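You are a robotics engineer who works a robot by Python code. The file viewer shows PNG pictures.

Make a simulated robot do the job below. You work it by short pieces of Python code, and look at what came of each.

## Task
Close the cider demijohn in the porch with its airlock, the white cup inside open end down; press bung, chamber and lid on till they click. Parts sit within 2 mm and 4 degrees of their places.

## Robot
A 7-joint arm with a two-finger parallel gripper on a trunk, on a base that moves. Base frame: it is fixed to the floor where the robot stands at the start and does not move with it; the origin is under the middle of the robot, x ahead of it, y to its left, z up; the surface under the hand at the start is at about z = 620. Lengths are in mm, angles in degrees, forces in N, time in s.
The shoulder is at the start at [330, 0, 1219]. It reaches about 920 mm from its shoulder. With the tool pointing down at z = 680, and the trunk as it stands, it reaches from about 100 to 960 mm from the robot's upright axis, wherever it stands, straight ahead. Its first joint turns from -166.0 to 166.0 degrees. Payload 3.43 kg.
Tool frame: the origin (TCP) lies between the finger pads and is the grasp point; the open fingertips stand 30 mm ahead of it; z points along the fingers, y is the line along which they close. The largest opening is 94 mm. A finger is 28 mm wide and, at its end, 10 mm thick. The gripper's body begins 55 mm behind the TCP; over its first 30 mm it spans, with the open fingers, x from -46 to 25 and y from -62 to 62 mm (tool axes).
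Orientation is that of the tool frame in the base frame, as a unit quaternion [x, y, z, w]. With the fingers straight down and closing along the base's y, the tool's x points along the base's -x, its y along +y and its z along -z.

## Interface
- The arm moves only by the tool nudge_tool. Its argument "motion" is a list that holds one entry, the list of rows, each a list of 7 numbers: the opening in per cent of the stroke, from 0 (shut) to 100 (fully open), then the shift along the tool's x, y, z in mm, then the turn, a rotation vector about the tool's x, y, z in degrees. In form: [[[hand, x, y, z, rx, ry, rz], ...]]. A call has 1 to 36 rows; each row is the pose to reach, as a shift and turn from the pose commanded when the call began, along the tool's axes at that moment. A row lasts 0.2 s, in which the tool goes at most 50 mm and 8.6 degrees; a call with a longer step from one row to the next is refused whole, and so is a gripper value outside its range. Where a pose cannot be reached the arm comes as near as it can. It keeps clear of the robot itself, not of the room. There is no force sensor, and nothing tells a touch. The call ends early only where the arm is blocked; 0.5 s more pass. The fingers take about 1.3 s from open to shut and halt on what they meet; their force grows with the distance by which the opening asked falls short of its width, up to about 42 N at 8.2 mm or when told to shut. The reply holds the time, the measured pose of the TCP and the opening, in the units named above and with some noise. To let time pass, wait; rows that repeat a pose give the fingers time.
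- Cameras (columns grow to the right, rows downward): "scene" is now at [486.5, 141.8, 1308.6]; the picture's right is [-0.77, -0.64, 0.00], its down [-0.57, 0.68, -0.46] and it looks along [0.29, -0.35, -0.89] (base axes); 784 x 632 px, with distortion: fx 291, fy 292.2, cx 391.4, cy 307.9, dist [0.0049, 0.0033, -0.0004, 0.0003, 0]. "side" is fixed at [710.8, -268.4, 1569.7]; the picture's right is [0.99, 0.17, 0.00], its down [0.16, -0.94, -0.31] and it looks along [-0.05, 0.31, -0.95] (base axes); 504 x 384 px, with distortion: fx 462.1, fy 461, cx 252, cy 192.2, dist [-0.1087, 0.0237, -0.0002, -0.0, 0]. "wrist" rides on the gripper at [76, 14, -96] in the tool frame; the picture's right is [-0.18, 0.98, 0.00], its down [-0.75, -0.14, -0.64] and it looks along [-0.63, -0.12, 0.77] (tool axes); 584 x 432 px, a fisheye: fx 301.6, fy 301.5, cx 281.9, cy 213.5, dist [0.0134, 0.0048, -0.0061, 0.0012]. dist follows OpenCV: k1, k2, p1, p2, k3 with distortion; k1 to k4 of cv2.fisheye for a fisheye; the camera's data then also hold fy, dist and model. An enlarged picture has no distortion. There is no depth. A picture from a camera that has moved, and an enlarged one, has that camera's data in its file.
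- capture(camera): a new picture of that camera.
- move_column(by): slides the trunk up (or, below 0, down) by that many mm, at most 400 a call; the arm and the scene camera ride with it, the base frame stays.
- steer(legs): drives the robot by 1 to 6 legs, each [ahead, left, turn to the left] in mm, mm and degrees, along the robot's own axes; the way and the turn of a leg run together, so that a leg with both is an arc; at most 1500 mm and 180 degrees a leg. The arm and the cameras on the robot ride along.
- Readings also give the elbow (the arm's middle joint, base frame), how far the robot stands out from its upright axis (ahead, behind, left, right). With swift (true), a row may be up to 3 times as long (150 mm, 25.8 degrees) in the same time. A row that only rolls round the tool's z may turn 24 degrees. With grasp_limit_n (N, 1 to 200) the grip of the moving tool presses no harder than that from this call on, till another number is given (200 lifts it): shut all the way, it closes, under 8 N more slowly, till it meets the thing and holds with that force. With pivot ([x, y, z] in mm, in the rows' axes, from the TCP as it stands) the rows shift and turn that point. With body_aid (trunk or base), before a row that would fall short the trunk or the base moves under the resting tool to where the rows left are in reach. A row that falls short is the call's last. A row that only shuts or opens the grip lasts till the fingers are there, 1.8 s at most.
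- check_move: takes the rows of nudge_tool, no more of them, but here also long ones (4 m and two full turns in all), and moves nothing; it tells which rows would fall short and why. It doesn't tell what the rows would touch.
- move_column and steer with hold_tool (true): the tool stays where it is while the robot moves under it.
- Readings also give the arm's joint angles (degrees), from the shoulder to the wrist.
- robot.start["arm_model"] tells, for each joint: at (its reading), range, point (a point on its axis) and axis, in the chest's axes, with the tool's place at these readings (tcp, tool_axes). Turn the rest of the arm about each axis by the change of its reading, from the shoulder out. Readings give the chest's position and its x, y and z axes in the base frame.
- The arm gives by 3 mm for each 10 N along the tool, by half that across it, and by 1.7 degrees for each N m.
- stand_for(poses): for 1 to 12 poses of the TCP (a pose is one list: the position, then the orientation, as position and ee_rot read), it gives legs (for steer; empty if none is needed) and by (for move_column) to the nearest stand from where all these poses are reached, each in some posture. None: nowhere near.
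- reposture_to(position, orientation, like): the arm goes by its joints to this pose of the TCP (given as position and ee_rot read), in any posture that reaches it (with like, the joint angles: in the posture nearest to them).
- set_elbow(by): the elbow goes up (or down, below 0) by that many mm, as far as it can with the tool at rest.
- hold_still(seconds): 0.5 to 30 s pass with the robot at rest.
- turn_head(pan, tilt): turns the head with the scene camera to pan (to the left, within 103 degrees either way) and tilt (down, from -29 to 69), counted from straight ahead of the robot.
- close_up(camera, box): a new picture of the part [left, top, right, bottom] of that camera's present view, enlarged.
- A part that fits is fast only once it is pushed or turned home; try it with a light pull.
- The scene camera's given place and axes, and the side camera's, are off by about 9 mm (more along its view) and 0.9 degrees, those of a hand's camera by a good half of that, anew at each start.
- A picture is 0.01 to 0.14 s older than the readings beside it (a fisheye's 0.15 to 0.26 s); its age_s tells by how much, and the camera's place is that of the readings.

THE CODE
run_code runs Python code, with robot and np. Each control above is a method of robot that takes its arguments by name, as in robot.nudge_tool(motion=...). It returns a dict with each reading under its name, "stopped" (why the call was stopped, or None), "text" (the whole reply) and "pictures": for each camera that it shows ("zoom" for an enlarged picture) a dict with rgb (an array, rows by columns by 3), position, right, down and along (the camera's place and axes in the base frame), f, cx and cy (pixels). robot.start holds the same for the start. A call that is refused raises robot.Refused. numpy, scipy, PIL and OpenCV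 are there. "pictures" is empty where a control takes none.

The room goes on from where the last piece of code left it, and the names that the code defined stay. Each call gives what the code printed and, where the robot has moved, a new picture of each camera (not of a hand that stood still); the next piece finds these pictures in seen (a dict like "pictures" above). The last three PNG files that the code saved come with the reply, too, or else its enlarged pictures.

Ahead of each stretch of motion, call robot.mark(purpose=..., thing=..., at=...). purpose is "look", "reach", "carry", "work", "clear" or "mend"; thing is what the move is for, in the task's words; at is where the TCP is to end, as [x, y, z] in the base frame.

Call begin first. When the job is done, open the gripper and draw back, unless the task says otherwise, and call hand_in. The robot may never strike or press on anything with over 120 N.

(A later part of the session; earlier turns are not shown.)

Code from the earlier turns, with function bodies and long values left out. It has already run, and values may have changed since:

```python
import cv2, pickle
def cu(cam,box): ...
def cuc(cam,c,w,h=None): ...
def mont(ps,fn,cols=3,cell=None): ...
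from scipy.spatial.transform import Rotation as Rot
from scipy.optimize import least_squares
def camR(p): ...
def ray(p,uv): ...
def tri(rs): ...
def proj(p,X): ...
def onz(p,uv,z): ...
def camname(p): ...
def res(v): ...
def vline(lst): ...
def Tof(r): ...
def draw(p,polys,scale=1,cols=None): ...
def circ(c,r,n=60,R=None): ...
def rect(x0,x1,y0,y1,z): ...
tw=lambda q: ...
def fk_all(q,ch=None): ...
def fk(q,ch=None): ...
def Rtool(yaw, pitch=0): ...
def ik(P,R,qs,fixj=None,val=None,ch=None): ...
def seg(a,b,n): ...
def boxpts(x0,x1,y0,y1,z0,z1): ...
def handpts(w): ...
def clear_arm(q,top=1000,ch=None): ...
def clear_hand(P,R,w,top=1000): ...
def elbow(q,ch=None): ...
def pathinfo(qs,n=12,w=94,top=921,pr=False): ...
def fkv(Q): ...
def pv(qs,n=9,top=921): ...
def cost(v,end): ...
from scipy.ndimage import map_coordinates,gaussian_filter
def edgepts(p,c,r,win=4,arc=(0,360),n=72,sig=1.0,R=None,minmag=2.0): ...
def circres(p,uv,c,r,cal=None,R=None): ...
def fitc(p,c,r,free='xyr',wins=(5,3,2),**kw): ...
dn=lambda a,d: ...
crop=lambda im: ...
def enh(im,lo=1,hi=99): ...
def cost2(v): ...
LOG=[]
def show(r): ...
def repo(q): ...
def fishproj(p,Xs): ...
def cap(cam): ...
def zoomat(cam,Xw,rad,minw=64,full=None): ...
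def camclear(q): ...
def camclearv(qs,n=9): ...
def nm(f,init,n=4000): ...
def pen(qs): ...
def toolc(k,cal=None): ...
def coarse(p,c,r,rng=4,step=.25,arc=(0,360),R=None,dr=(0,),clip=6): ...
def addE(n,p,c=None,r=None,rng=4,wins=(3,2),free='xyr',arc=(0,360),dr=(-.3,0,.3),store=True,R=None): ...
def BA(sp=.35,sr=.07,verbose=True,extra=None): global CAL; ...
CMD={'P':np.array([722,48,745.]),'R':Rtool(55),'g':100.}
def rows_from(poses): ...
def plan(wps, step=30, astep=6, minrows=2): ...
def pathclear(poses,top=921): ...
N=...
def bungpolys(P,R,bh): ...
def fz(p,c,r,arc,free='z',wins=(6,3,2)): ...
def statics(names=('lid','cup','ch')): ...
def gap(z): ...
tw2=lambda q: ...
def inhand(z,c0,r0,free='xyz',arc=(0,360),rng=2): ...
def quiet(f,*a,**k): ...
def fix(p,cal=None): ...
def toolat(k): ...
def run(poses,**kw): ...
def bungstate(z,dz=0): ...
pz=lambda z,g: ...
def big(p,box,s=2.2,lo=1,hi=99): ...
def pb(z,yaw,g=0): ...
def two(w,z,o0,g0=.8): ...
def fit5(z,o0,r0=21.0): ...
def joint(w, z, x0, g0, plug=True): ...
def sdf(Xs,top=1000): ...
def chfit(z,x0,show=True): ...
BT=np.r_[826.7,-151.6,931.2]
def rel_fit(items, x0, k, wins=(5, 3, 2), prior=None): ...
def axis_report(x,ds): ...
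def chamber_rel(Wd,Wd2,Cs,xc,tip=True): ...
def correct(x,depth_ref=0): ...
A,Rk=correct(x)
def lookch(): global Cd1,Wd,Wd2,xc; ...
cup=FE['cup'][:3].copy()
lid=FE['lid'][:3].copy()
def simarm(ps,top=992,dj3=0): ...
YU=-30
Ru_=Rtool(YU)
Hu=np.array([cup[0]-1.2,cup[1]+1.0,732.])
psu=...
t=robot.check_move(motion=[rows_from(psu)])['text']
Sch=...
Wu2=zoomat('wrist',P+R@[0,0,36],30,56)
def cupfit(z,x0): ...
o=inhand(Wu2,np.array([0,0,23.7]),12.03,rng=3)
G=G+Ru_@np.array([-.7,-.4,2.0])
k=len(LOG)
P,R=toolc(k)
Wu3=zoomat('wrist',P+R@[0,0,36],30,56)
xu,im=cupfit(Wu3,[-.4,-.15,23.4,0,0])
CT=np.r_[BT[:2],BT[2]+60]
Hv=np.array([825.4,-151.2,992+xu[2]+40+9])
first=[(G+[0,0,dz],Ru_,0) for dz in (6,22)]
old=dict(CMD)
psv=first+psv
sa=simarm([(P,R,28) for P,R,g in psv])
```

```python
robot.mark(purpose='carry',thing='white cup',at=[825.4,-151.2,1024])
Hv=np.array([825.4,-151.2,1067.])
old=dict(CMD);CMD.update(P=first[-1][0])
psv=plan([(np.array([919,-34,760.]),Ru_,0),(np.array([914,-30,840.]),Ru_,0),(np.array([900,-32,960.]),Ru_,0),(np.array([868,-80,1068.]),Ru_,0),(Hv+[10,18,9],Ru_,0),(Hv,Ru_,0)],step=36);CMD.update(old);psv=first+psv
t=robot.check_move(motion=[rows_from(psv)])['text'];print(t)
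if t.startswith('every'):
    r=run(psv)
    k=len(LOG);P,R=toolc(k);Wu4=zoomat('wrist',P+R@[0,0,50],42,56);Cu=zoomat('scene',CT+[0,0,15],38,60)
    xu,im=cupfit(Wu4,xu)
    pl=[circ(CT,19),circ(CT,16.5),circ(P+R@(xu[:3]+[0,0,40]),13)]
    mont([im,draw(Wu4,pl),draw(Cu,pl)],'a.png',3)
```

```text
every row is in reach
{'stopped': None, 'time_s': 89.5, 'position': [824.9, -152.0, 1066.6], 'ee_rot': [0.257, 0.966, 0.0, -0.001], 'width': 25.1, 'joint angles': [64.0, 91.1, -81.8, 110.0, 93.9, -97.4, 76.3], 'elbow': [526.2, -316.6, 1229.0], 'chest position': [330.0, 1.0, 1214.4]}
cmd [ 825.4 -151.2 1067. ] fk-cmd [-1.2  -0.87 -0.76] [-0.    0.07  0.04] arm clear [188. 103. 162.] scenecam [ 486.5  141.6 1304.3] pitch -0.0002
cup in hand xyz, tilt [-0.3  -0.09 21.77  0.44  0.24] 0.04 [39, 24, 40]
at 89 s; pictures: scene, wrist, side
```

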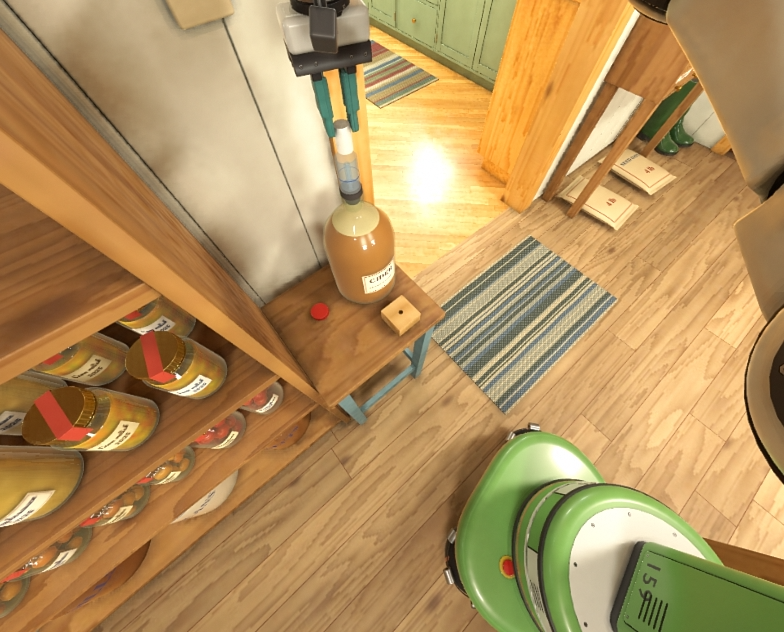

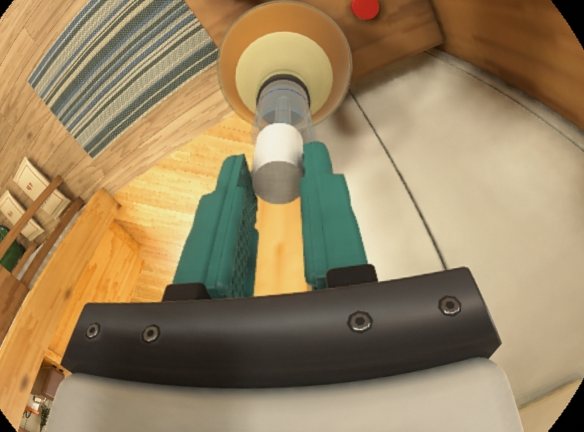

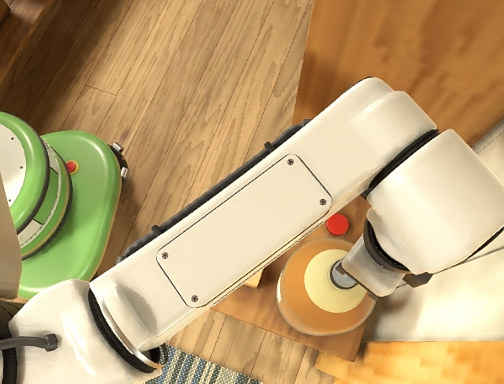

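```python
HOST0=np.array([826.78,-151.72])
def cup_rel(Wu,Wb,Cu,xu,rim=True,sbot=True):
    k=Wu['stop'];P,R=toolc(k);az=np.degrees(np.arctan2(R[1,0],R[0,0]))%360
    vbw,_=quiet(addE,'bung',Wb,c=BT-[0,0,12.07],r=21,rng=3.5,arc=(az-55,az+55),store=False,dr=(0,),free='xy')
    shw=np.r_[HOST0-vbw[:2],0]
    Rl=R@Rot.from_rotvec(np.radians([xu[3],xu[4],0])).as_matrix();up=-Rl[:,2]
    x0=np.r_[P+R@xu[:3]+shw,np.degrees([-up[1],up[0]]),shw,HOST0]
    items=[(Wu,'p',0,12,(az-70,az+70)),(Wu,'p',0,12,(az+150,az+210)),(Wu,'p',40,13,(az-65,az+65)),(Wu,'h',-60,19,(az-75,az+75)),(Wu,'h',-60,16.5,(az-75,az+75)),(Wb,'h',12.07,21,(az-55,az+55)),
           (Cu,'h',-60,19,(50,230)),(Cu,'h',-60,16.5,(50,230)),(Cu,'p',0,12,(80,200)),(Cu,'p',0,12,(290,350))]
    if sbot:items.append((Cu,'p',40,13,(70,210)))
    x,ii=rel_fit(items,x0,k,wins=(9,5,3,2));axis_report(x,(0,40));return x,ii
Wb=zoomat('wrist',BT,32,56)
x,ii=cup_rel(Wu4,Wb,Cu,xu);mont(ii,'a.png',3)
```

```text
wrist p 0 12 39 0.22
   wrist p 0 12 40 0.01
   wrist p 40 13 40 0.25
   wrist h -60 19 37 0.49
   wrist h -60 16.5 40 0.49
   wrist h 12.07 21 40 0.98
   scene h -60 19 32 0.28
   scene h -60 16.5 39 0.23
   scene p 0 12 39 0.25
   scene p 0 12 40 0.52
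   scene p 40 13 40 1.5
depth 0 offset [-0.89 -0.9 ] above bung 112.84
depth 40 offset [-1.21 -1.13] above bung 72.84
tilt [-0.32  0.46] wrist shift [ 1.59 -0.55 -0.49] host [ 826.85 -151.9 ]
at 89 s; pictures: none, as the robot has not moved
```

View /workdir/runs/start0/a.png

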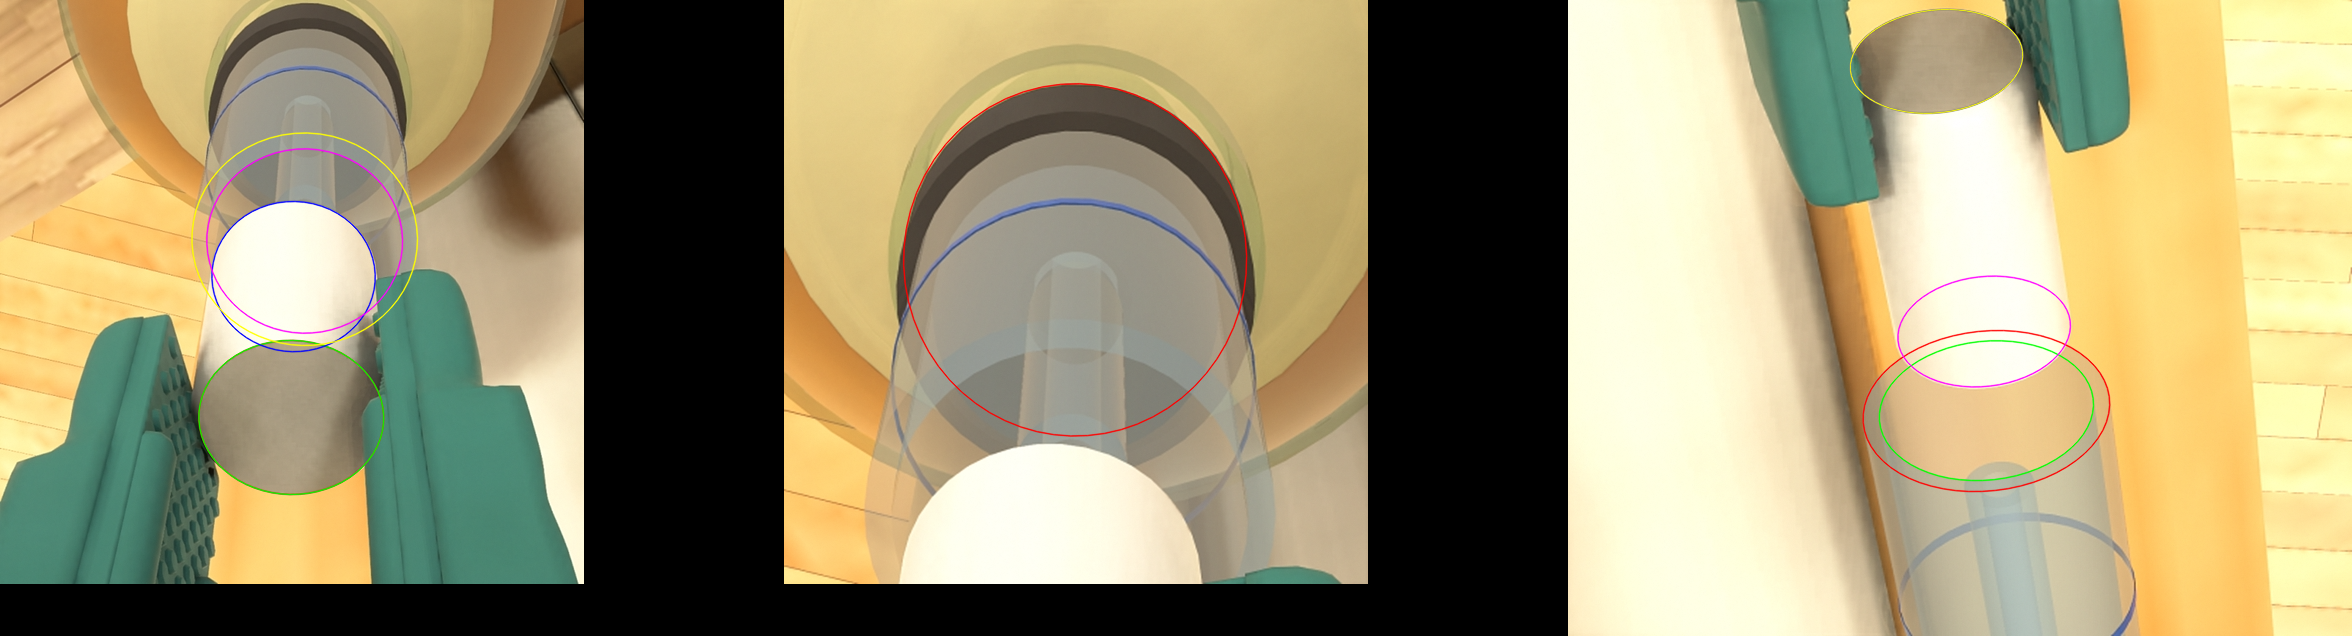

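```python
A=CMD['P']+[.7,.7,0];Rk=Ru_
r=run(plan([(np.r_[A[:2],1058],Rk,0),(np.r_[A[:2],1025.0],Rk,0)],step=12))
def lookcup():
    global Wu5,Wb,Cu,xu
    k=len(LOG);P,R=toolc(k);Wu5=zoomat('wrist',P+R@[0,0,42],42,56);Wb=zoomat('wrist',BT,34,56);Cu=zoomat('scene',CT+[0,0,-8],34,56)
    return cup_rel(Wu5,Wb,Cu,xu)
x,ii=lookcup();mont(ii,'a.png',3)
```

```text
{'stopped': None, 'time_s': 91.0, 'position': [825.1, -150.8, 1023.9], 'ee_rot': [0.257, 0.966, 0.0, -0.001], 'width': 25.1, 'joint angles': [64.1, 87.4, -85.5, 110.5, 89.2, -95.3, 76.2], 'elbow': [525.8, -315.5, 1196.4], 'chest position': [330.1, 1.0, 1214.4]}
cmd [ 826.1 -150.5 1025. ] fk-cmd [-0.98 -1.01 -0.75] [-0.06  0.16  0.08] arm clear [187. 102. 120.] scenecam [ 486.6  141.6 1304.3] pitch -0.0002
   wrist p 0 12 39 0.26
   wrist p 0 12 40 0.1
   wrist p 40 13 40 0.19
   wrist h -60 19 16 2.08
   wrist h -60 16.5 18 1.78
   wrist h 12.07 21 40 0.18
   scene h -60 19 28 0.09
   scene h -60 16.5 31 0.21
   scene p 0 12 39 0.36
   scene p 0 12 40 0.6
   scene p 40 13 40 1.86
depth 0 offset [ 0.75 -0.32] above bung 70.39
depth 40 offset [ 0.4  -0.55] above bung 30.39
tilt [-0.32  0.49] wrist shift [ 2.33 -0.56 -1.01] host [ 826.79 -151.95]
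at 91 s; pictures: scene, wrist, side
```

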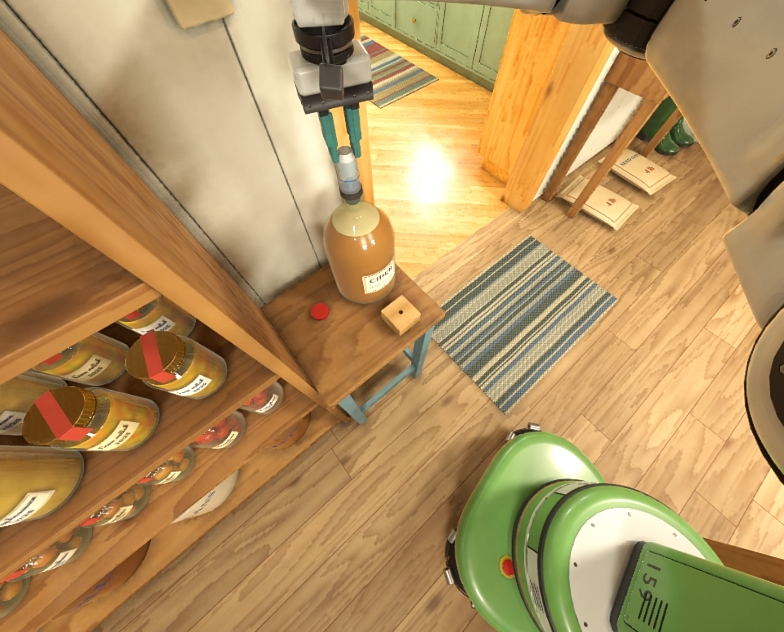

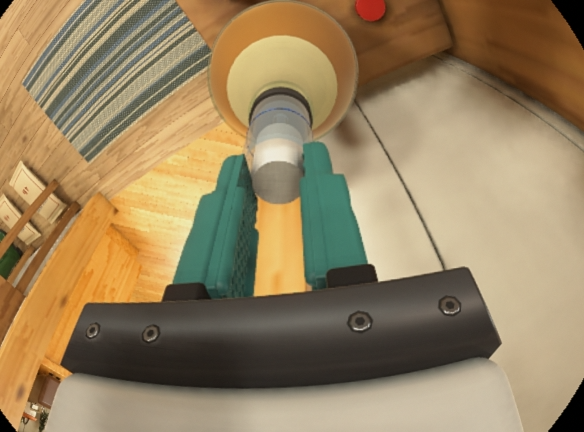

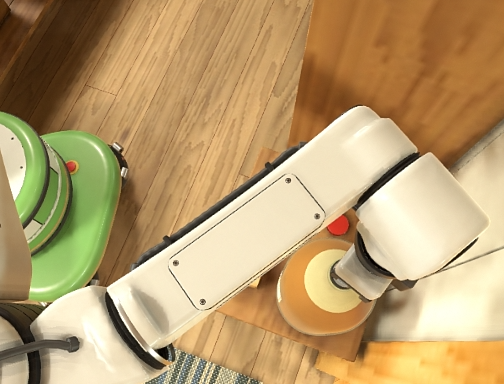

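View /workdir/runs/start0/a.png

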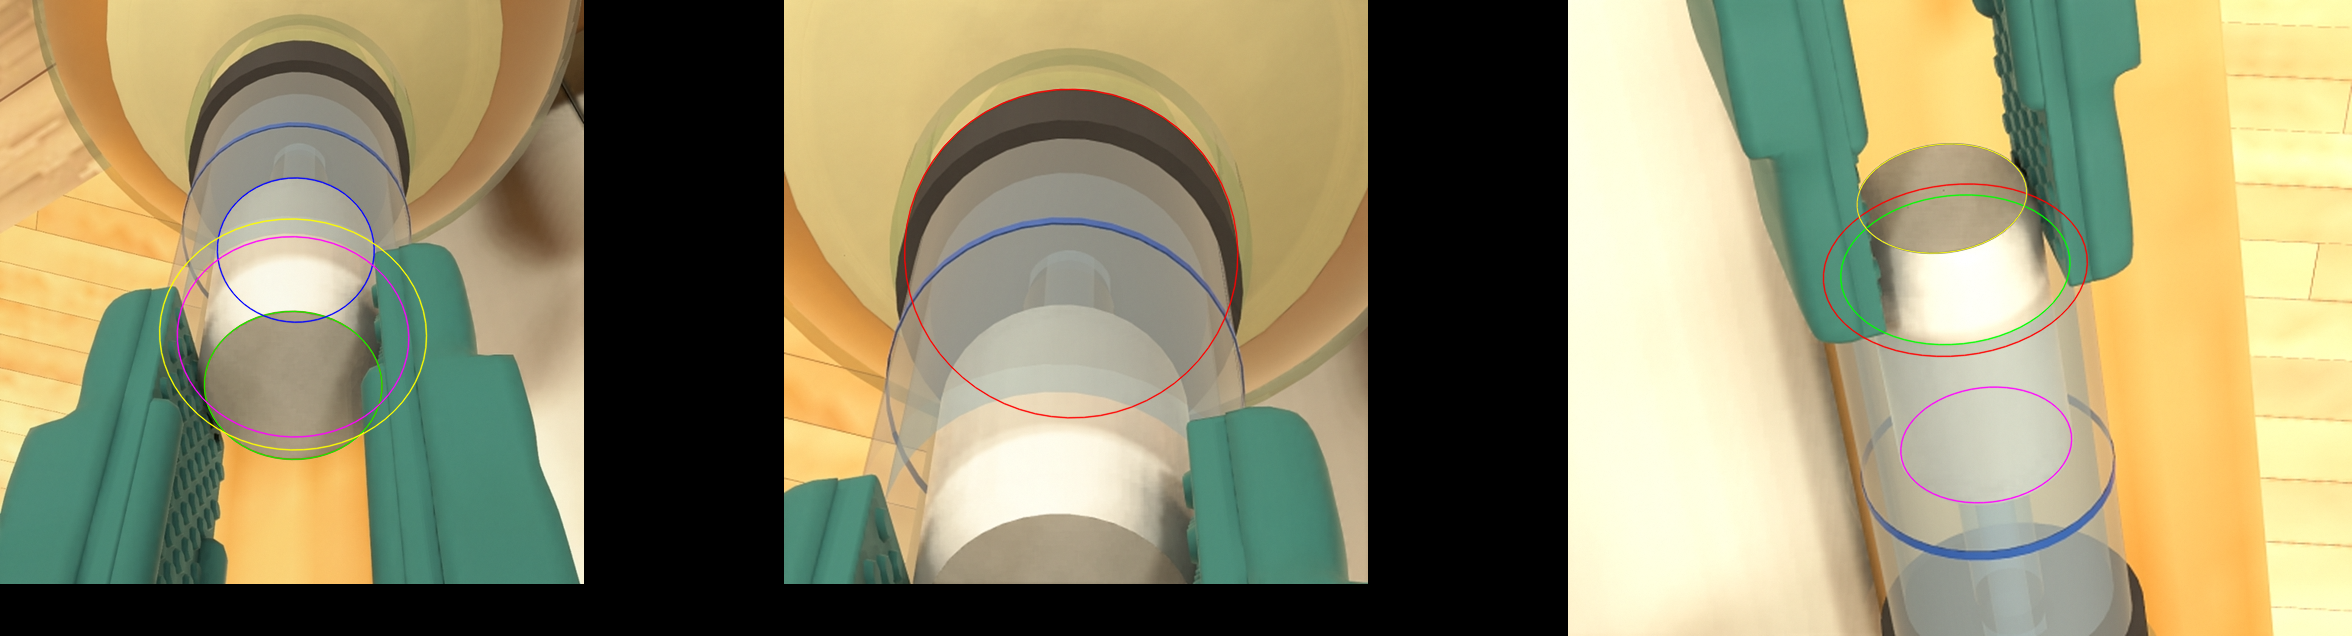

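```python
robot.mark(purpose='clear',thing='white cup',at=[826,-150.5,1025])
r=run([pz(1025,34),pz(1025,34)])
k=len(LOG);P,R=toolc(k);Wu6=zoomat('wrist',P+R@[0,0,48],42,56);Wb=zoomat('wrist',BT,34,56);Cu=zoomat('scene',CT+[0,0,-25],36,56)
mont([Wu6,draw(Cu,[circ(np.r_[HOST0,CT[2]-11],12),circ(np.r_[HOST0,CT[2]-51],13)]),Cu],'a.png',3)
```

```text
{'stopped': None, 'time_s': 92.0, 'position': [825.4, -151.1, 1024.7], 'ee_rot': [0.257, 0.966, 0.0, -0.001], 'width': 32.2, 'joint angles': [64.0, 87.4, -85.4, 110.5, 89.2, -95.4, 76.2], 'elbow': [526.5, -316.2, 1201.6], 'chest position': [330.0, 1.0, 1214.4]}
cmd [ 826.1 -150.5 1025. ] fk-cmd [-0.68 -0.28 -0.1 ] [-0.08  0.13  0.17] arm clear [187. 102. 121.] scenecam [ 486.6  141.6 1304.3] pitch -0.0002
at 92 s; pictures: scene, wrist, side
```

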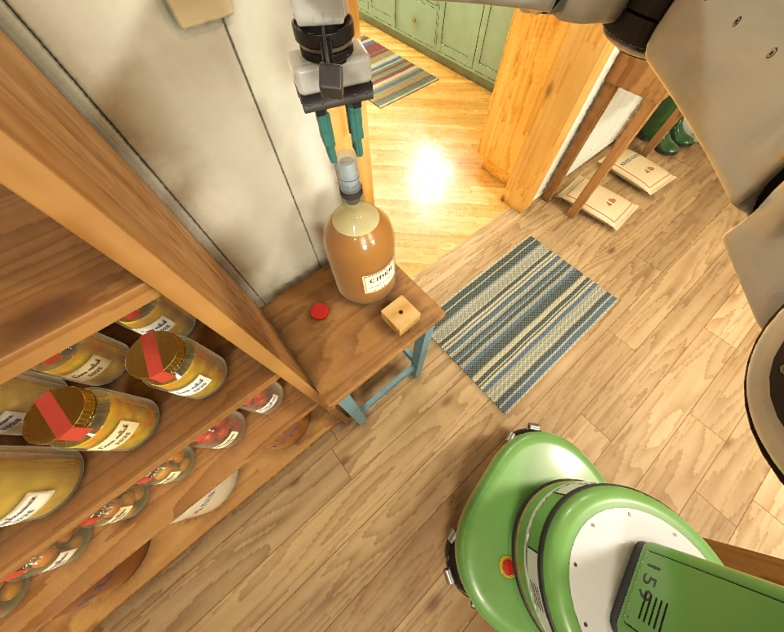

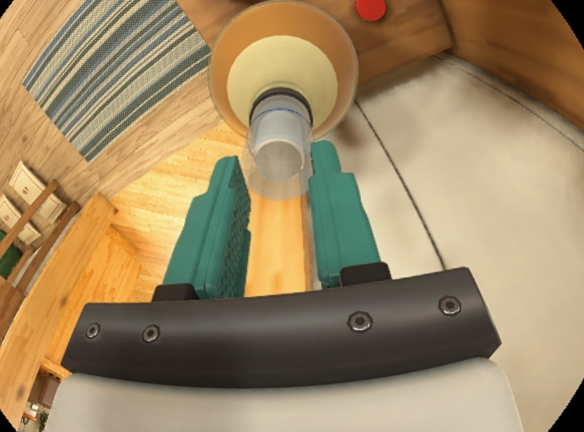

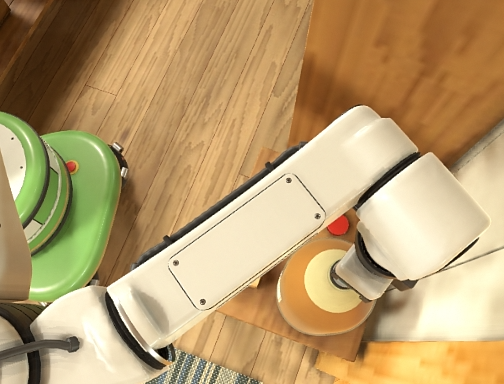

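View /workdir/runs/start0/a.png

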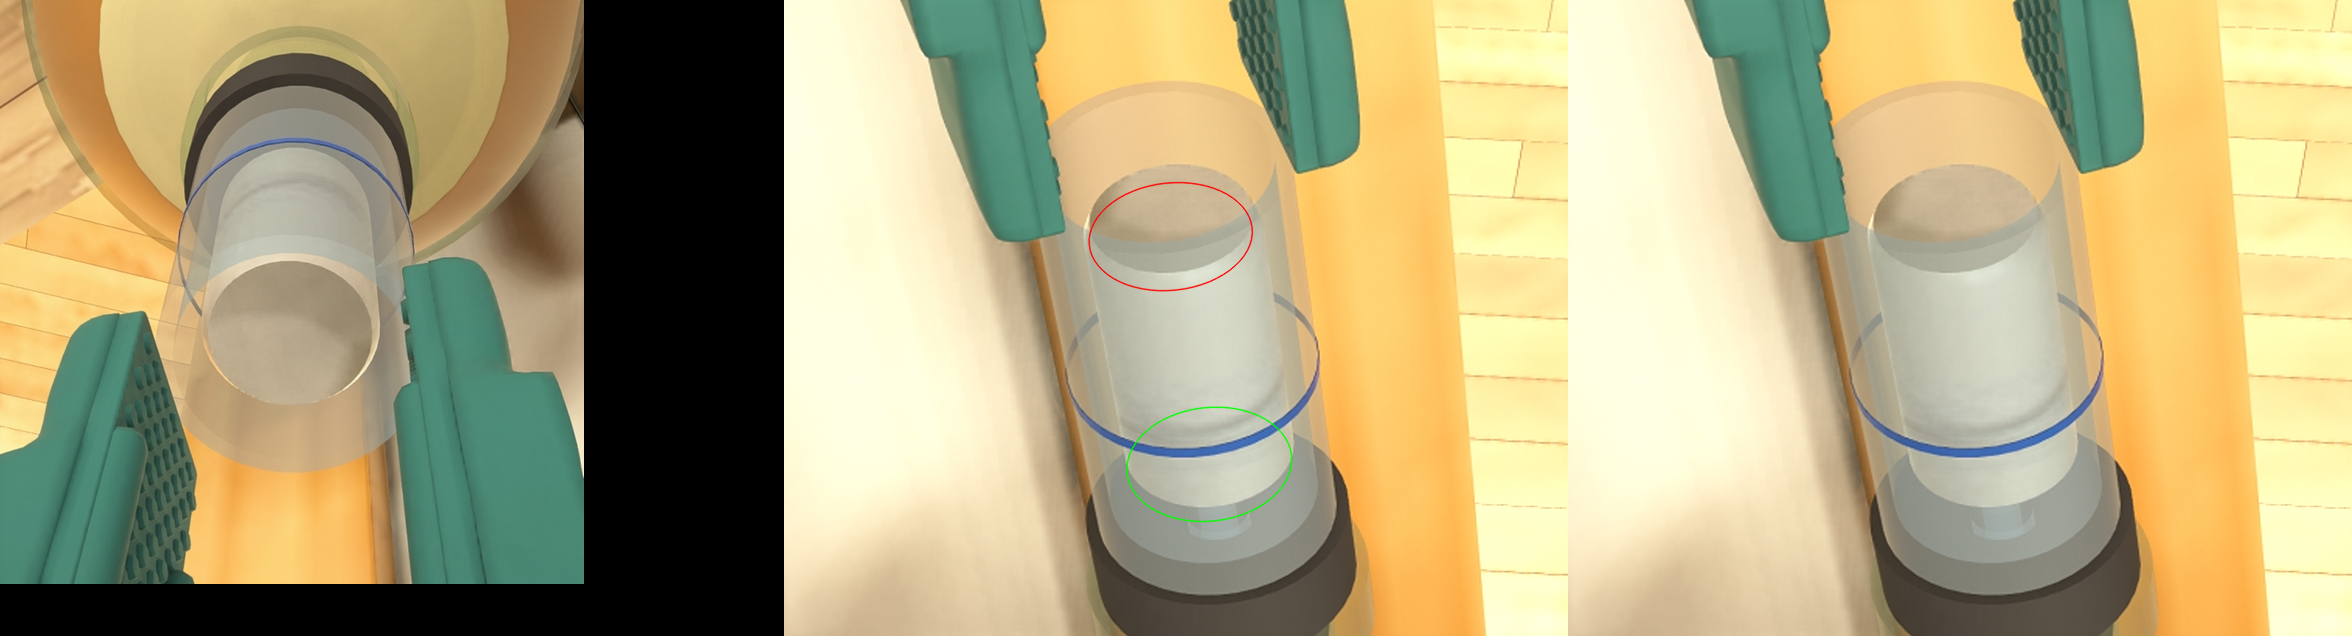

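```python
c0=(np.r_[HOST0+[.4,-.3],CT[2]-8.6]-[2.0,-.6,-.9]-P)@R
xu2,im=cupfit(Wu6,np.r_[c0,0,0])
x,ii=cup_rel(Wu6,Wb,Cu,xu2);mont(ii,'a.png',3)
vt=quiet(fitc,Sch,np.r_[HOST0,CT[2]],19,'xy',(6,3,2))[0];tt=fitc(Sch,np.r_[vt[:2],CT[2]-12],5.3,'zr',(4,2));print('tube top below rim',CT[2]-tt[0][2],tt[0][3],tt[2])
```

```text
cup in hand xyz, tilt [-0.4  -0.62 41.83 -0.17  0.19] 0.18 [40, 24, 40]
   wrist p 0 12 40 0.01
   wrist p 0 12 40 0.48
   wrist p 40 13 40 0.22
   wrist h -60 19 33 0.48
   wrist h -60 16.5 36 0.48
   wrist h 12.07 21 40 0.28
   scene h -60 19 29 0.25
   scene h -60 16.5 31 0.25
   scene p 0 12 40 0.27
   scene p 0 12 40 0.93
   scene p 40 13 40 1.06
depth 0 offset [ 0.38 -0.86] above bung 51.06
depth 40 offset [ 0.21 -0.74] above bung 11.06
tilt [0.17 0.25] wrist shift [ 1.73 -1.11 -0.39] host [ 826.85 -151.96]
tube top below rim 13.1439975658418 5.522712579065828 (66, 69, 0.25)
at 92 s; pictures: none, as the robot has not moved
```

View /workdir/runs/start0/a.png

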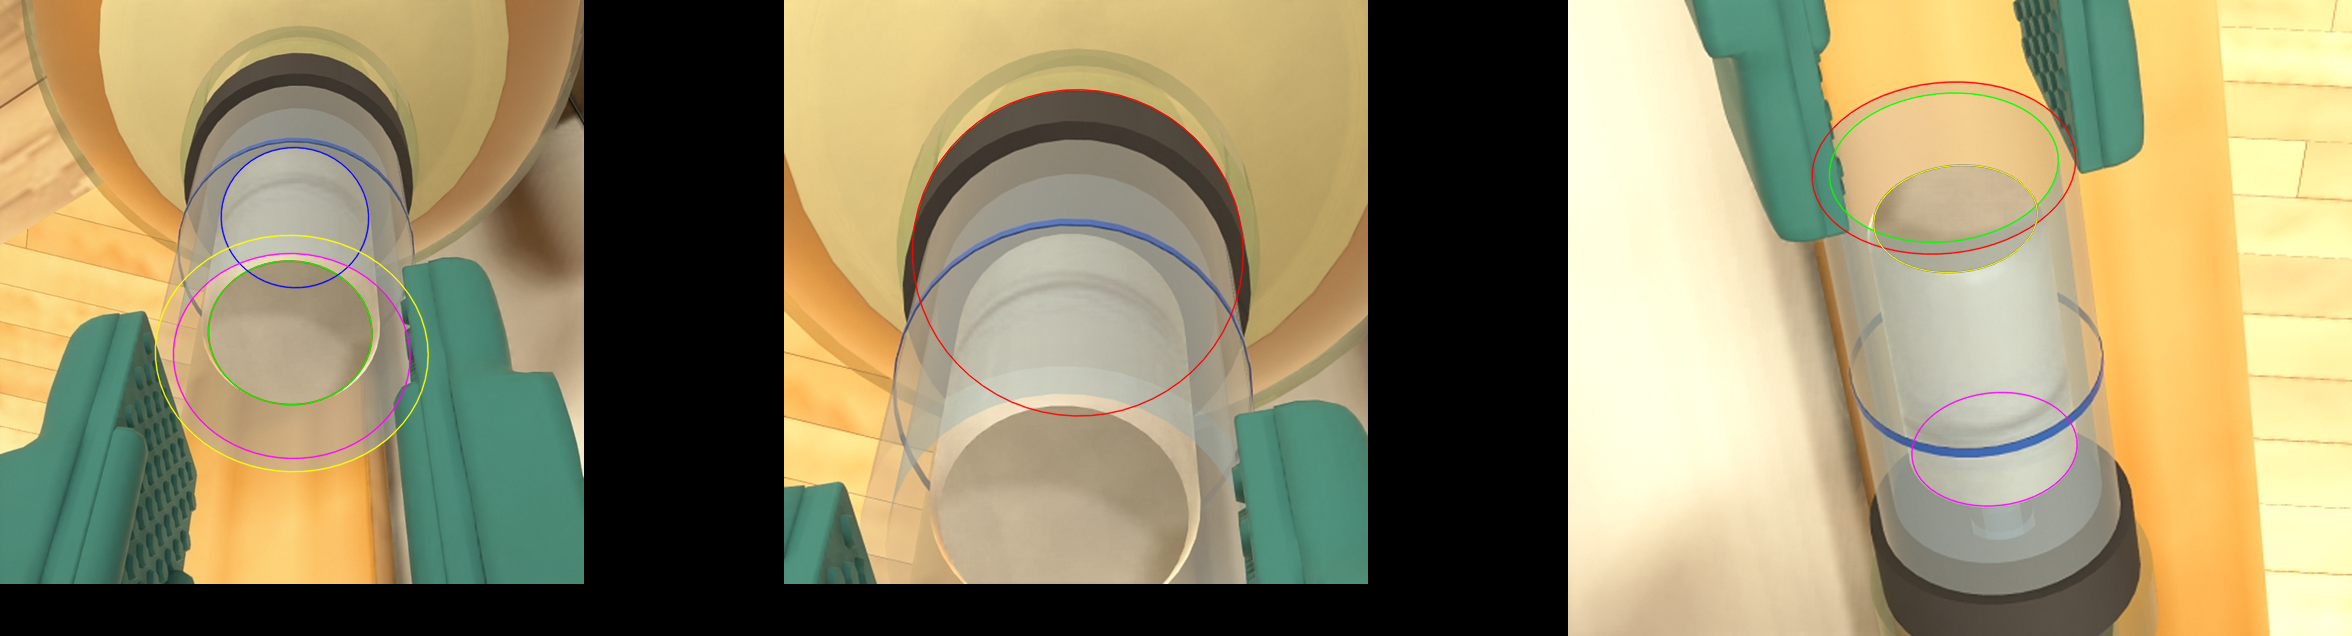

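```python
robot.mark(purpose='reach',thing='lid',at=[850.5,1,654])
Hl=np.array([850.0,1.5,700.])
psl=plan([(np.array([827,-146,1038.]),Ru_,36),(np.array([838,-80,1030.]),Ru_,48),(np.array([848,-8,930.]),Ru_,62),(np.array([850,3,810.]),Ru_,66),(Hl,Ru_,66)],step=35)
sa=simarm(psl);print(sa);t=robot.check_move(motion=[rows_from(psl)])['text'];print(t)
if t.startswith('every') and sa[:,6:12].min()>3:
    r=run(psl);print(clear_arm(np.array(r['joint angles']),992))
    k=len(LOG);P,R=toolc(k);Wl=zoomat('wrist',lid-[0,0,4],36,56);o=inhand(Wl,(lid-P)@R,22.86,rng=3);Pl=P+R@o;print(Pl)
    Scup=zoomat('side',CT-[0,0,10],30,64)
    mont([draw(Wl,[circ(Pl,22.86),circ(dn(Pl,11),23.3)]),Scup],'a.png',2)
```

```text
[[ 827. -145. 1038.   88.  -84.  -96.  181.  100.  137.  196.   96.   16.   99.    0.]
 [ 832. -115. 1036.   88.  -85.  -96.  154.  100.  135.  165.   97.   14.   99.    0.]
 [ 838.  -80. 1030.   88.  -85.  -95.  123.  101.  136.  130.   97.   13.  100.    0.]
 [ 841.  -56. 1016.   87.  -87.  -94.  101.  102.  130.  106.   98.   32.  100.    0.]
 [ 844.  -34.  989.   85.  -89.  -93.   81.  103.  119.   83.   99.   53.  100.    0.]
 [ 847.  -16.  957.   82.  -92.  -91.   65.  104.  106.   66.  100.   62.  101.    0.]
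 [ 848.   -7.  926.   80.  -95.  -89.   56.  104.   96.   57.  100.   61.  101.    0.]
 [ 849.   -3.  895.   77.  -98.  -87.   51.  104.   88.   52.  100.   46.  101.    0.]
 [ 850.    1.  862.   75. -100.  -84.   47.  104.   80.   49.  100.   33.  101.    0.]
 [ 850.    3.  829.   72. -103.  -82.   44.  104.   65.   47.  100.   27.  101.    0.]
 [ 850.    3.  797.   70. -105.  -79.   43.  104.   56.   46.  100.   27.  100.    0.]
 [ 850.    3.  765.   67. -107.  -76.   42.  104.   53.   46.  100.   24.  100.    0.]
 [ 850.    2.  732.   65. -109.  -74.   41.  104.   46.   47.  100.   19.  100.    0.]
 [ 850.    2.  711.   63. -110.  -71.   40.  104.   38.   47.  100.   19.  100.    0.]
 [ 850.    2.  700.   62. -110.  -70.   40.  104.   35.   48.  100.   18.  100.    0.]]
every row is in reach
{'stopped': None, 'time_s': 95.5, 'position': [850.1, 2.0, 699.8], 'ee_rot': [0.259, 0.966, 0.0, 0.0], 'width': 62.2, 'joint angles': [41.8, 63.2, -110.6, 86.9, 62.5, -70.4, 85.0], 'elbow': [594.8, -191.5, 1030.4], 'chest position': [330.6, 0.3, 1210.8]}
cmd [850.    1.5 700. ] fk-cmd [ 0.38 -0.52 -0.14] [-0.15  0.01 -0.04] arm clear [ 41. 105.  37.] scenecam [ 486.6  141.7 1301.1] pitch -0.0002
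[ 41.05 104.72  36.84]
in hand [-0.45 -0.79 68.62] 22.86 (44, 70, 0.52)
[850.36  -0.11 631.24]
at 96 s; pictures: scene, wrist, side, a.png
```

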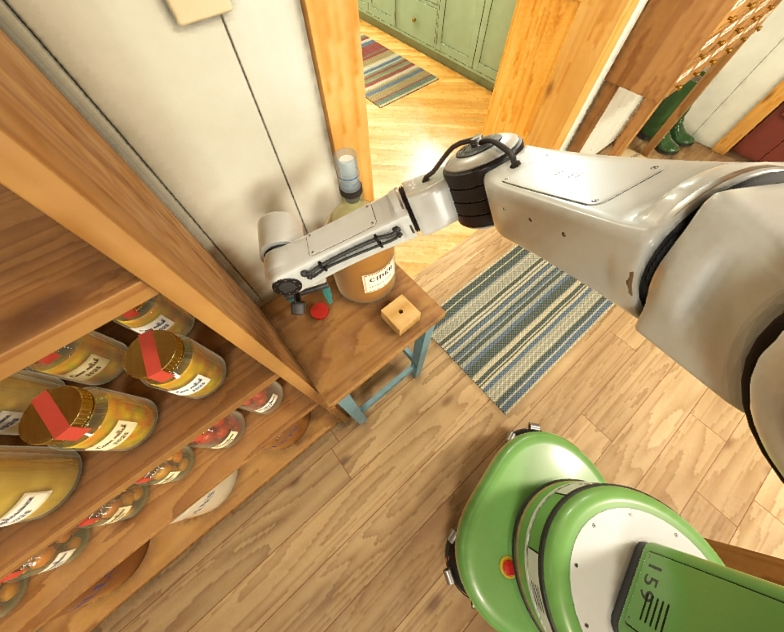

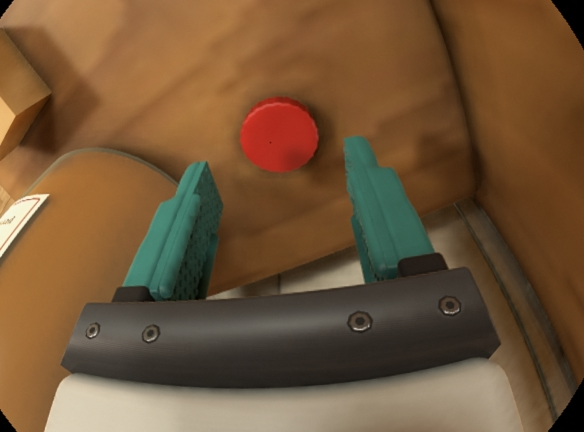

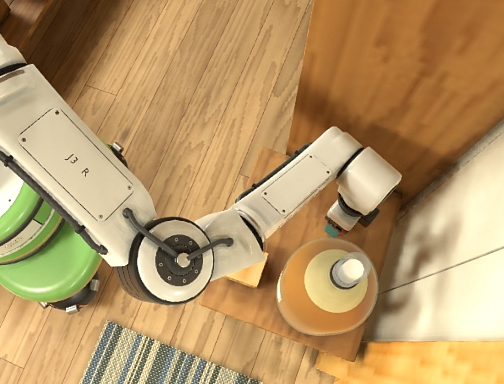

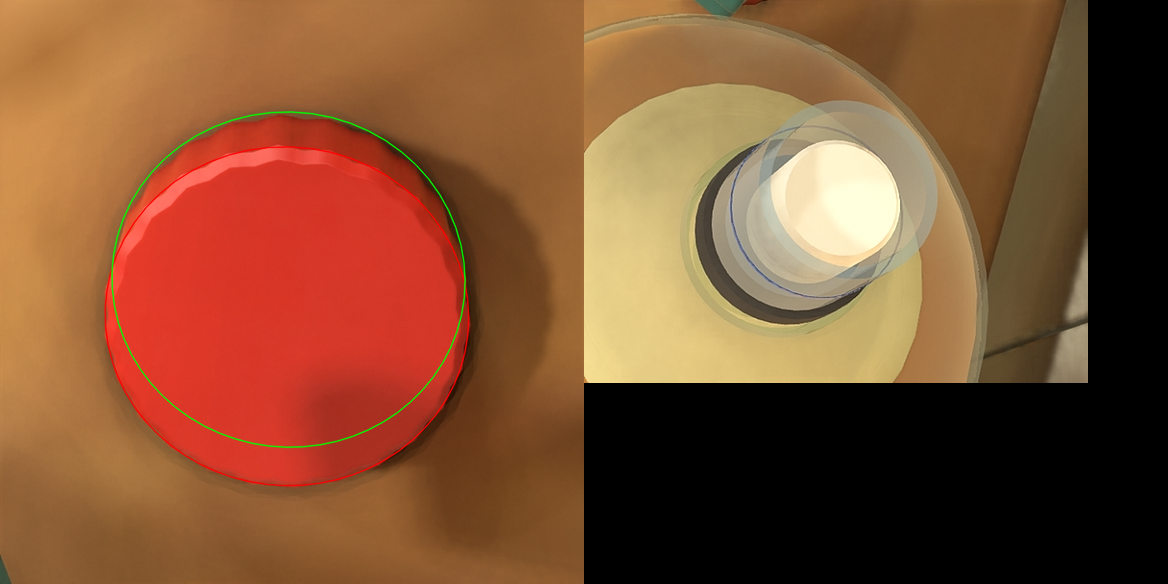

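```python
G=np.r_[(CMD['P']+Ru_@np.array([o[0],o[1]+.12,0]))[:2],CMD['P'][2]-(o[2]-22.8)]
r=run(plan([(G,Ru_,62)],step=16))
k=len(LOG);P,R=toolc(k);Wl2=zoomat('wrist',P+R@[0,0,26],36,56);o=inhand(Wl2,np.array([0,0,22.8]),22.86,rng=3)
if abs(o[1])<2.5 and 21<o[2]<25:
    G=G+Ru_@np.array([0,(o[1]+.12)*.7,0])
    r=run([(G,Ru_,0)],grasp_limit_n=200)
    k=len(LOG);P,R=toolc(k);Wl3=zoomat('wrist',P+R@[0,0,26],36,56);o=inhand(Wl3,np.r_[o[0],-.1,o[2]],22.86,rng=2);Pl=P+R@o
    mont([Wl2,draw(Wl3,[circ(Pl,22.86),circ(dn(Pl,11),23)])],'a.png',2)
```

```text
{'stopped': None, 'time_s': 96.8, 'position': [849.8, 0.4, 653.1], 'ee_rot': [0.259, 0.966, 0.0, 0.0], 'width': 59.3, 'joint angles': [39.2, 59.7, -112.1, 79.2, 61.5, -65.6, 82.4], 'elbow': [593.8, -170.7, 1011.3], 'chest position': [330.7, 0.3, 1211.1]}
cmd [850.05   0.69 654.18] fk-cmd [ 0.06 -0.24  0.61] [ 0.01  0.02 -0.05] arm clear [ 40. 105.  26.] scenecam [ 486.6  141.7 1301.4] pitch -0.0002
in hand [-0.07 -0.7  25.48] 22.86 (43, 69, 0.67)
at 97 s; pictures: scene, wrist, side, 409_zoom.png
```

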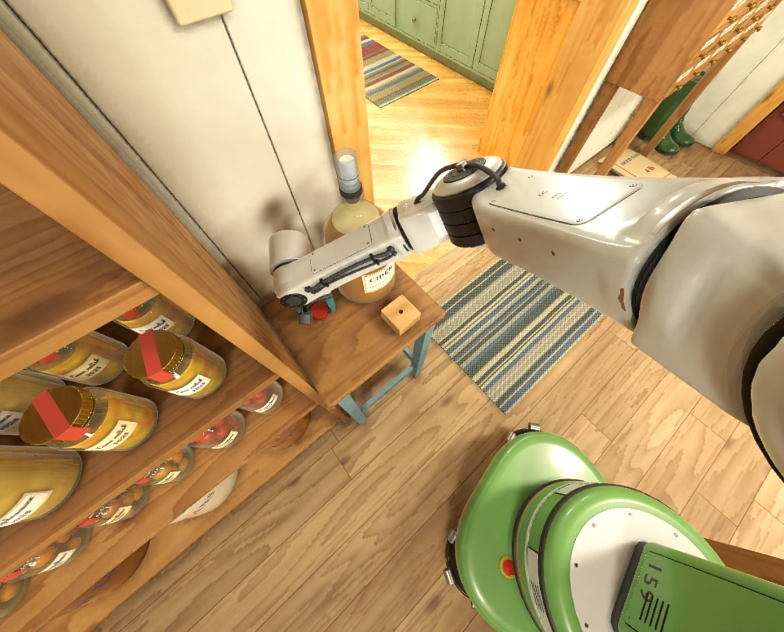

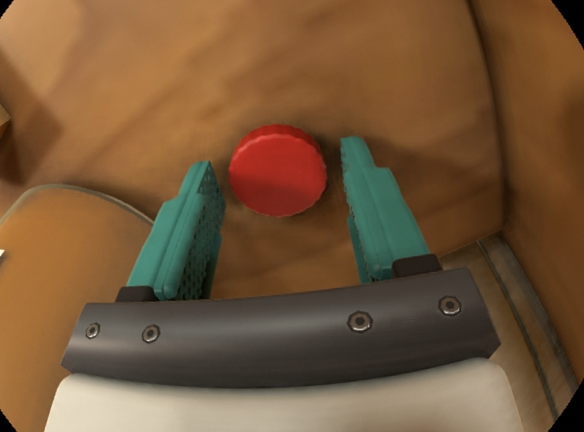

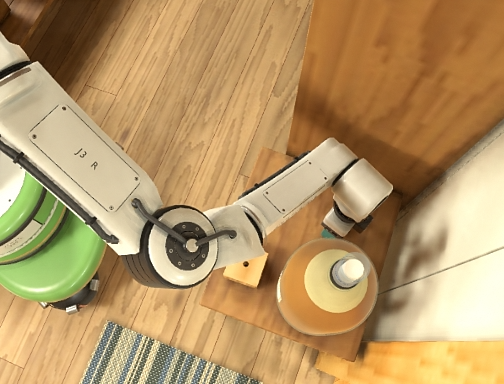

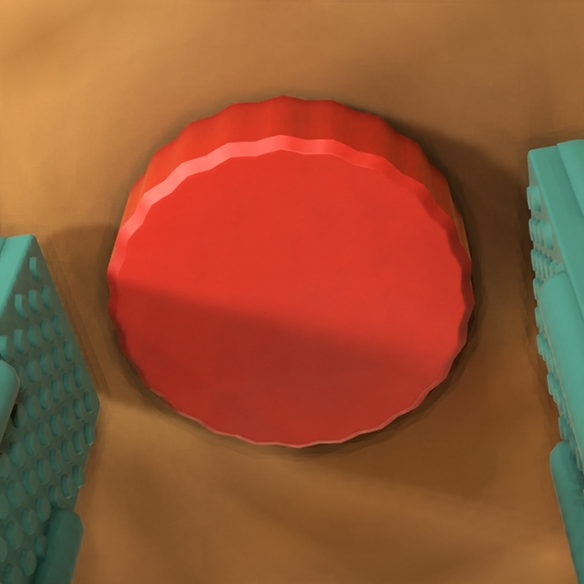

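```python
G=G+Ru_@np.array([0,-.4,1.0])
r=run([(G,Ru_,62),(G,Ru_,0)],grasp_limit_n=200)
k=len(LOG);P,R=toolc(k);Wl3=zoomat('wrist',P+R@[0,0,26],36,56)
def redmask(z):
    im=z['rgb'].astype(float);return (im[...,0]-1.0*im[...,1]-1.0*im[...,2])/(im.sum(2)+20)
def lidoutline(z):
    m=gaussian_filter(redmask(z),1.0);thr=.25;mm=(m>thr).astype(np.uint8)
    cs,_=cv2.findContours(cv2.resize(m,None,fx=3,fy=3,interpolation=cv2.INTER_LINEAR).__gt__(thr).astype(np.uint8),cv2.RETR_EXTERNAL,cv2.CHAIN_APPROX_NONE)
    c=max(cs,key=len)[:,0].astype(float);return (c[::6]+.5)/3-.5
def lidfit(z,x0,rr=22.7,h=11,free=5):
    P,R=toolc(z['stop']);uv=lidoutline(z);q=fix(z)
    Rl=lambda x:R@Rot.from_rotvec(np.radians([x[3],x[4],0])).as_matrix()
    def ang(c,Rm):
        D=np.c_[(uv[:,0]-q['cx'])/q['f'],(uv[:,1]-q['cy'])/q['f'],np.ones(len(uv))]@camR(q).T;Xp=q['position']+D*(((c-q['position'])@Rm[:,2])/(D@Rm[:,2]))[:,None];d=(Xp-c)@Rm;return np.degrees(np.arctan2(d[:,1],d[:,0])),np.hypot(d[:,0],d[:,1])
    x=np.array(x0,float)
    a1,r1=ang(P+R@x[:3],Rl(x));a2,r2=ang(P+R@x[:3]+Rl(x)[:,2]*h,Rl(x));s1=(abs(a1)>130)&(abs(r1-rr)<2);s2=(abs(a2)<55)&(abs(r2-rr)<2)
    def f(y):
        x=np.r_[y,x0[free:]];return np.r_[ang(P+R@x[:3],Rl(x))[1][s1]-rr,ang(P+R@x[:3]+Rl(x)[:,2]*h,Rl(x))[1][s2]-rr]
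    s=least_squares(f,x[:free]);x=np.r_[s.x,x0[free:]];print('lid in hand',x,np.std(s.fun).round(2),s1.sum(),s2.sum());return x
for z,z0 in((Wl,68.6),(Wl2,23.6),(Wl3,22.6)): xl=lidfit(z,np.array([0,-.3,z0,0,0]),free=3)
Pl=P+R@xl[:3];mont([Wl2,draw(Wl3,[circ(Pl,22.7),circ(dn(Pl,11),22.7)])],'a.png',2)
```

```text
{'stopped': None, 'time_s': 98.4, 'position': [849.3, -0.7, 652.5], 'ee_rot': [0.259, 0.966, 0.0, -0.001], 'width': 44.4, 'joint angles': [39.3, 59.5, -112.1, 79.0, 61.4, -65.5, 82.1], 'elbow': [594.5, -174.7, 1012.6], 'chest position': [330.6, 0.3, 1211.1]}
cmd [849.85   0.35 653.18] fk-cmd [-0.37 -0.91  0.04] [0.04 0.05 0.03] arm clear [ 41. 105.  25.] scenecam [ 486.5  141.7 1301.5] pitch -0.0002
lid in hand [-0.87 -0.55 69.59  0.    0.  ] 0.3 160 156
lid in hand [-0.77 -0.42 26.91  0.    0.  ] 0.38 63 163
lid in hand [-0.75 -0.09 24.19  0.    0.  ] 0.35 144 156
at 98 s; pictures: scene, wrist, side, a.png
```

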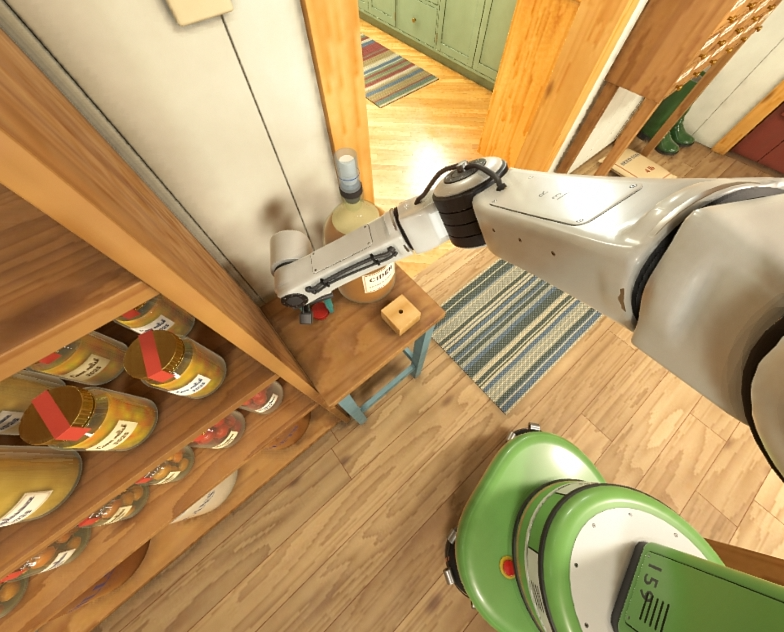

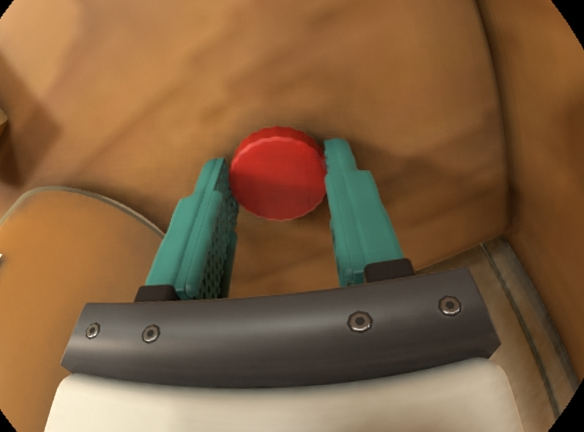

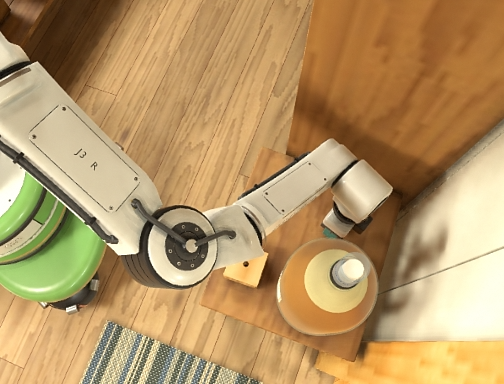

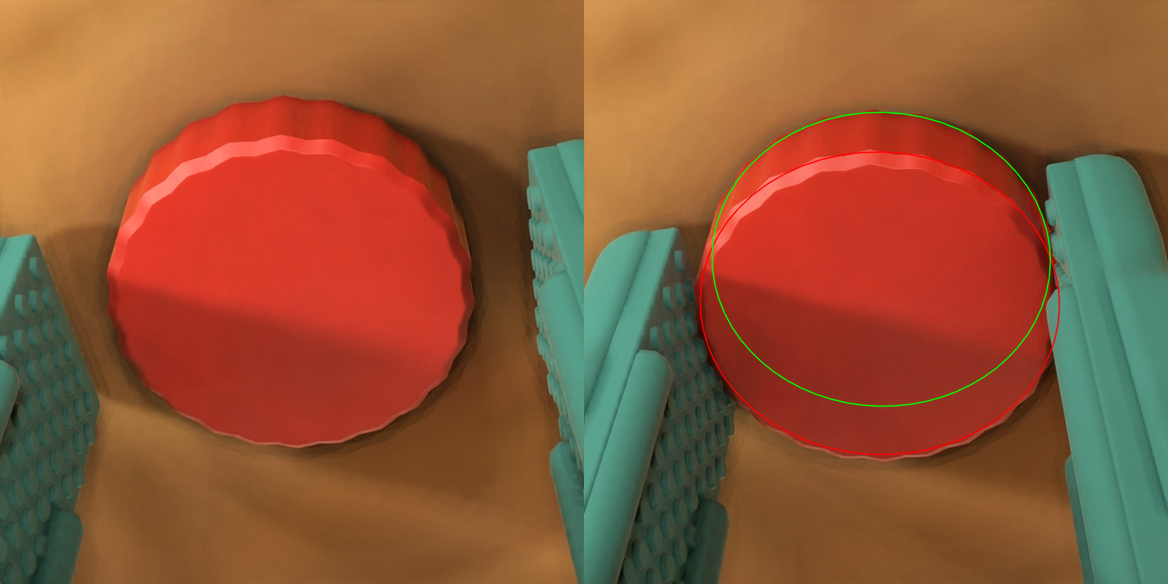

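```python
robot.mark(purpose='carry',thing='lid',at=[825.7,-150.8,1016])
Hv=np.array([825.7,-150.7,1037.])
first=[(G+[0,0,dz],Ru_,0) for dz in (6,22)]
old=dict(CMD);CMD.update(P=first[-1][0])
psv=plan([(np.array([850,3,760.]),Ru_,0),(np.array([849,0,860.]),Ru_,0),(np.array([846,-15,965.]),Ru_,0),(np.array([838,-75,1042.]),Ru_,0),(Hv+[3,20,8],Ru_,0),(Hv,Ru_,0)],step=36);CMD.update(old);psv=first+psv
sa=simarm([(P,R,48) for P,R,g in psv]);print(sa[:,6:].min(0),sa[:,11]);t=robot.check_move(motion=[rows_from(psv)])['text'];print(t)
if t.startswith('every') and sa[:,6:12].min()>8:
    r=run(psv)
    k=len(LOG);P,R=toolc(k);Wl4=zoomat('wrist',P+R@[0,0,40],42,56);Wb=zoomat('wrist',BT,34,56);Cl=zoomat('scene',CT+[0,0,5],34,56)
    Pl=P+R@[0,-.1,22.3]+[1.7,-.7,-.6]
    mont([Wl4,Wb,draw(Cl,[circ(np.r_[HOST0,CT[2]],19),circ(Pl,22.9),circ(dn(Pl,11),22.9)])],'a.png',3)
```

```text
[ 39. 101.  27.  46.  97.  15.  99.   0.] [17. 17. 18. 19. 24. 35. 33. 40. 54. 67. 67. 59. 36. 22. 23. 21. 15.]
every row is in reach
{'stopped': None, 'time_s': 102.2, 'position': [827.0, -151.6, 1036.3], 'ee_rot': [0.258, 0.966, 0.0, 0.0], 'width': 44.4, 'joint angles': [63.9, 89.0, -84.3, 110.1, 91.1, -95.7, 76.2], 'elbow': [529.8, -318.6, 1209.1], 'chest position': [330.7, 0.3, 1211.1]}
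cmd [ 825.7 -150.7 1037. ] fk-cmd [ 0.85 -0.47 -0.02] [0.07 0.05 0.03] arm clear [187. 101. 136.] scenecam [ 486.6  141.7 1301.4] pitch -0.0002
at 102 s; pictures: scene, wrist, side
```

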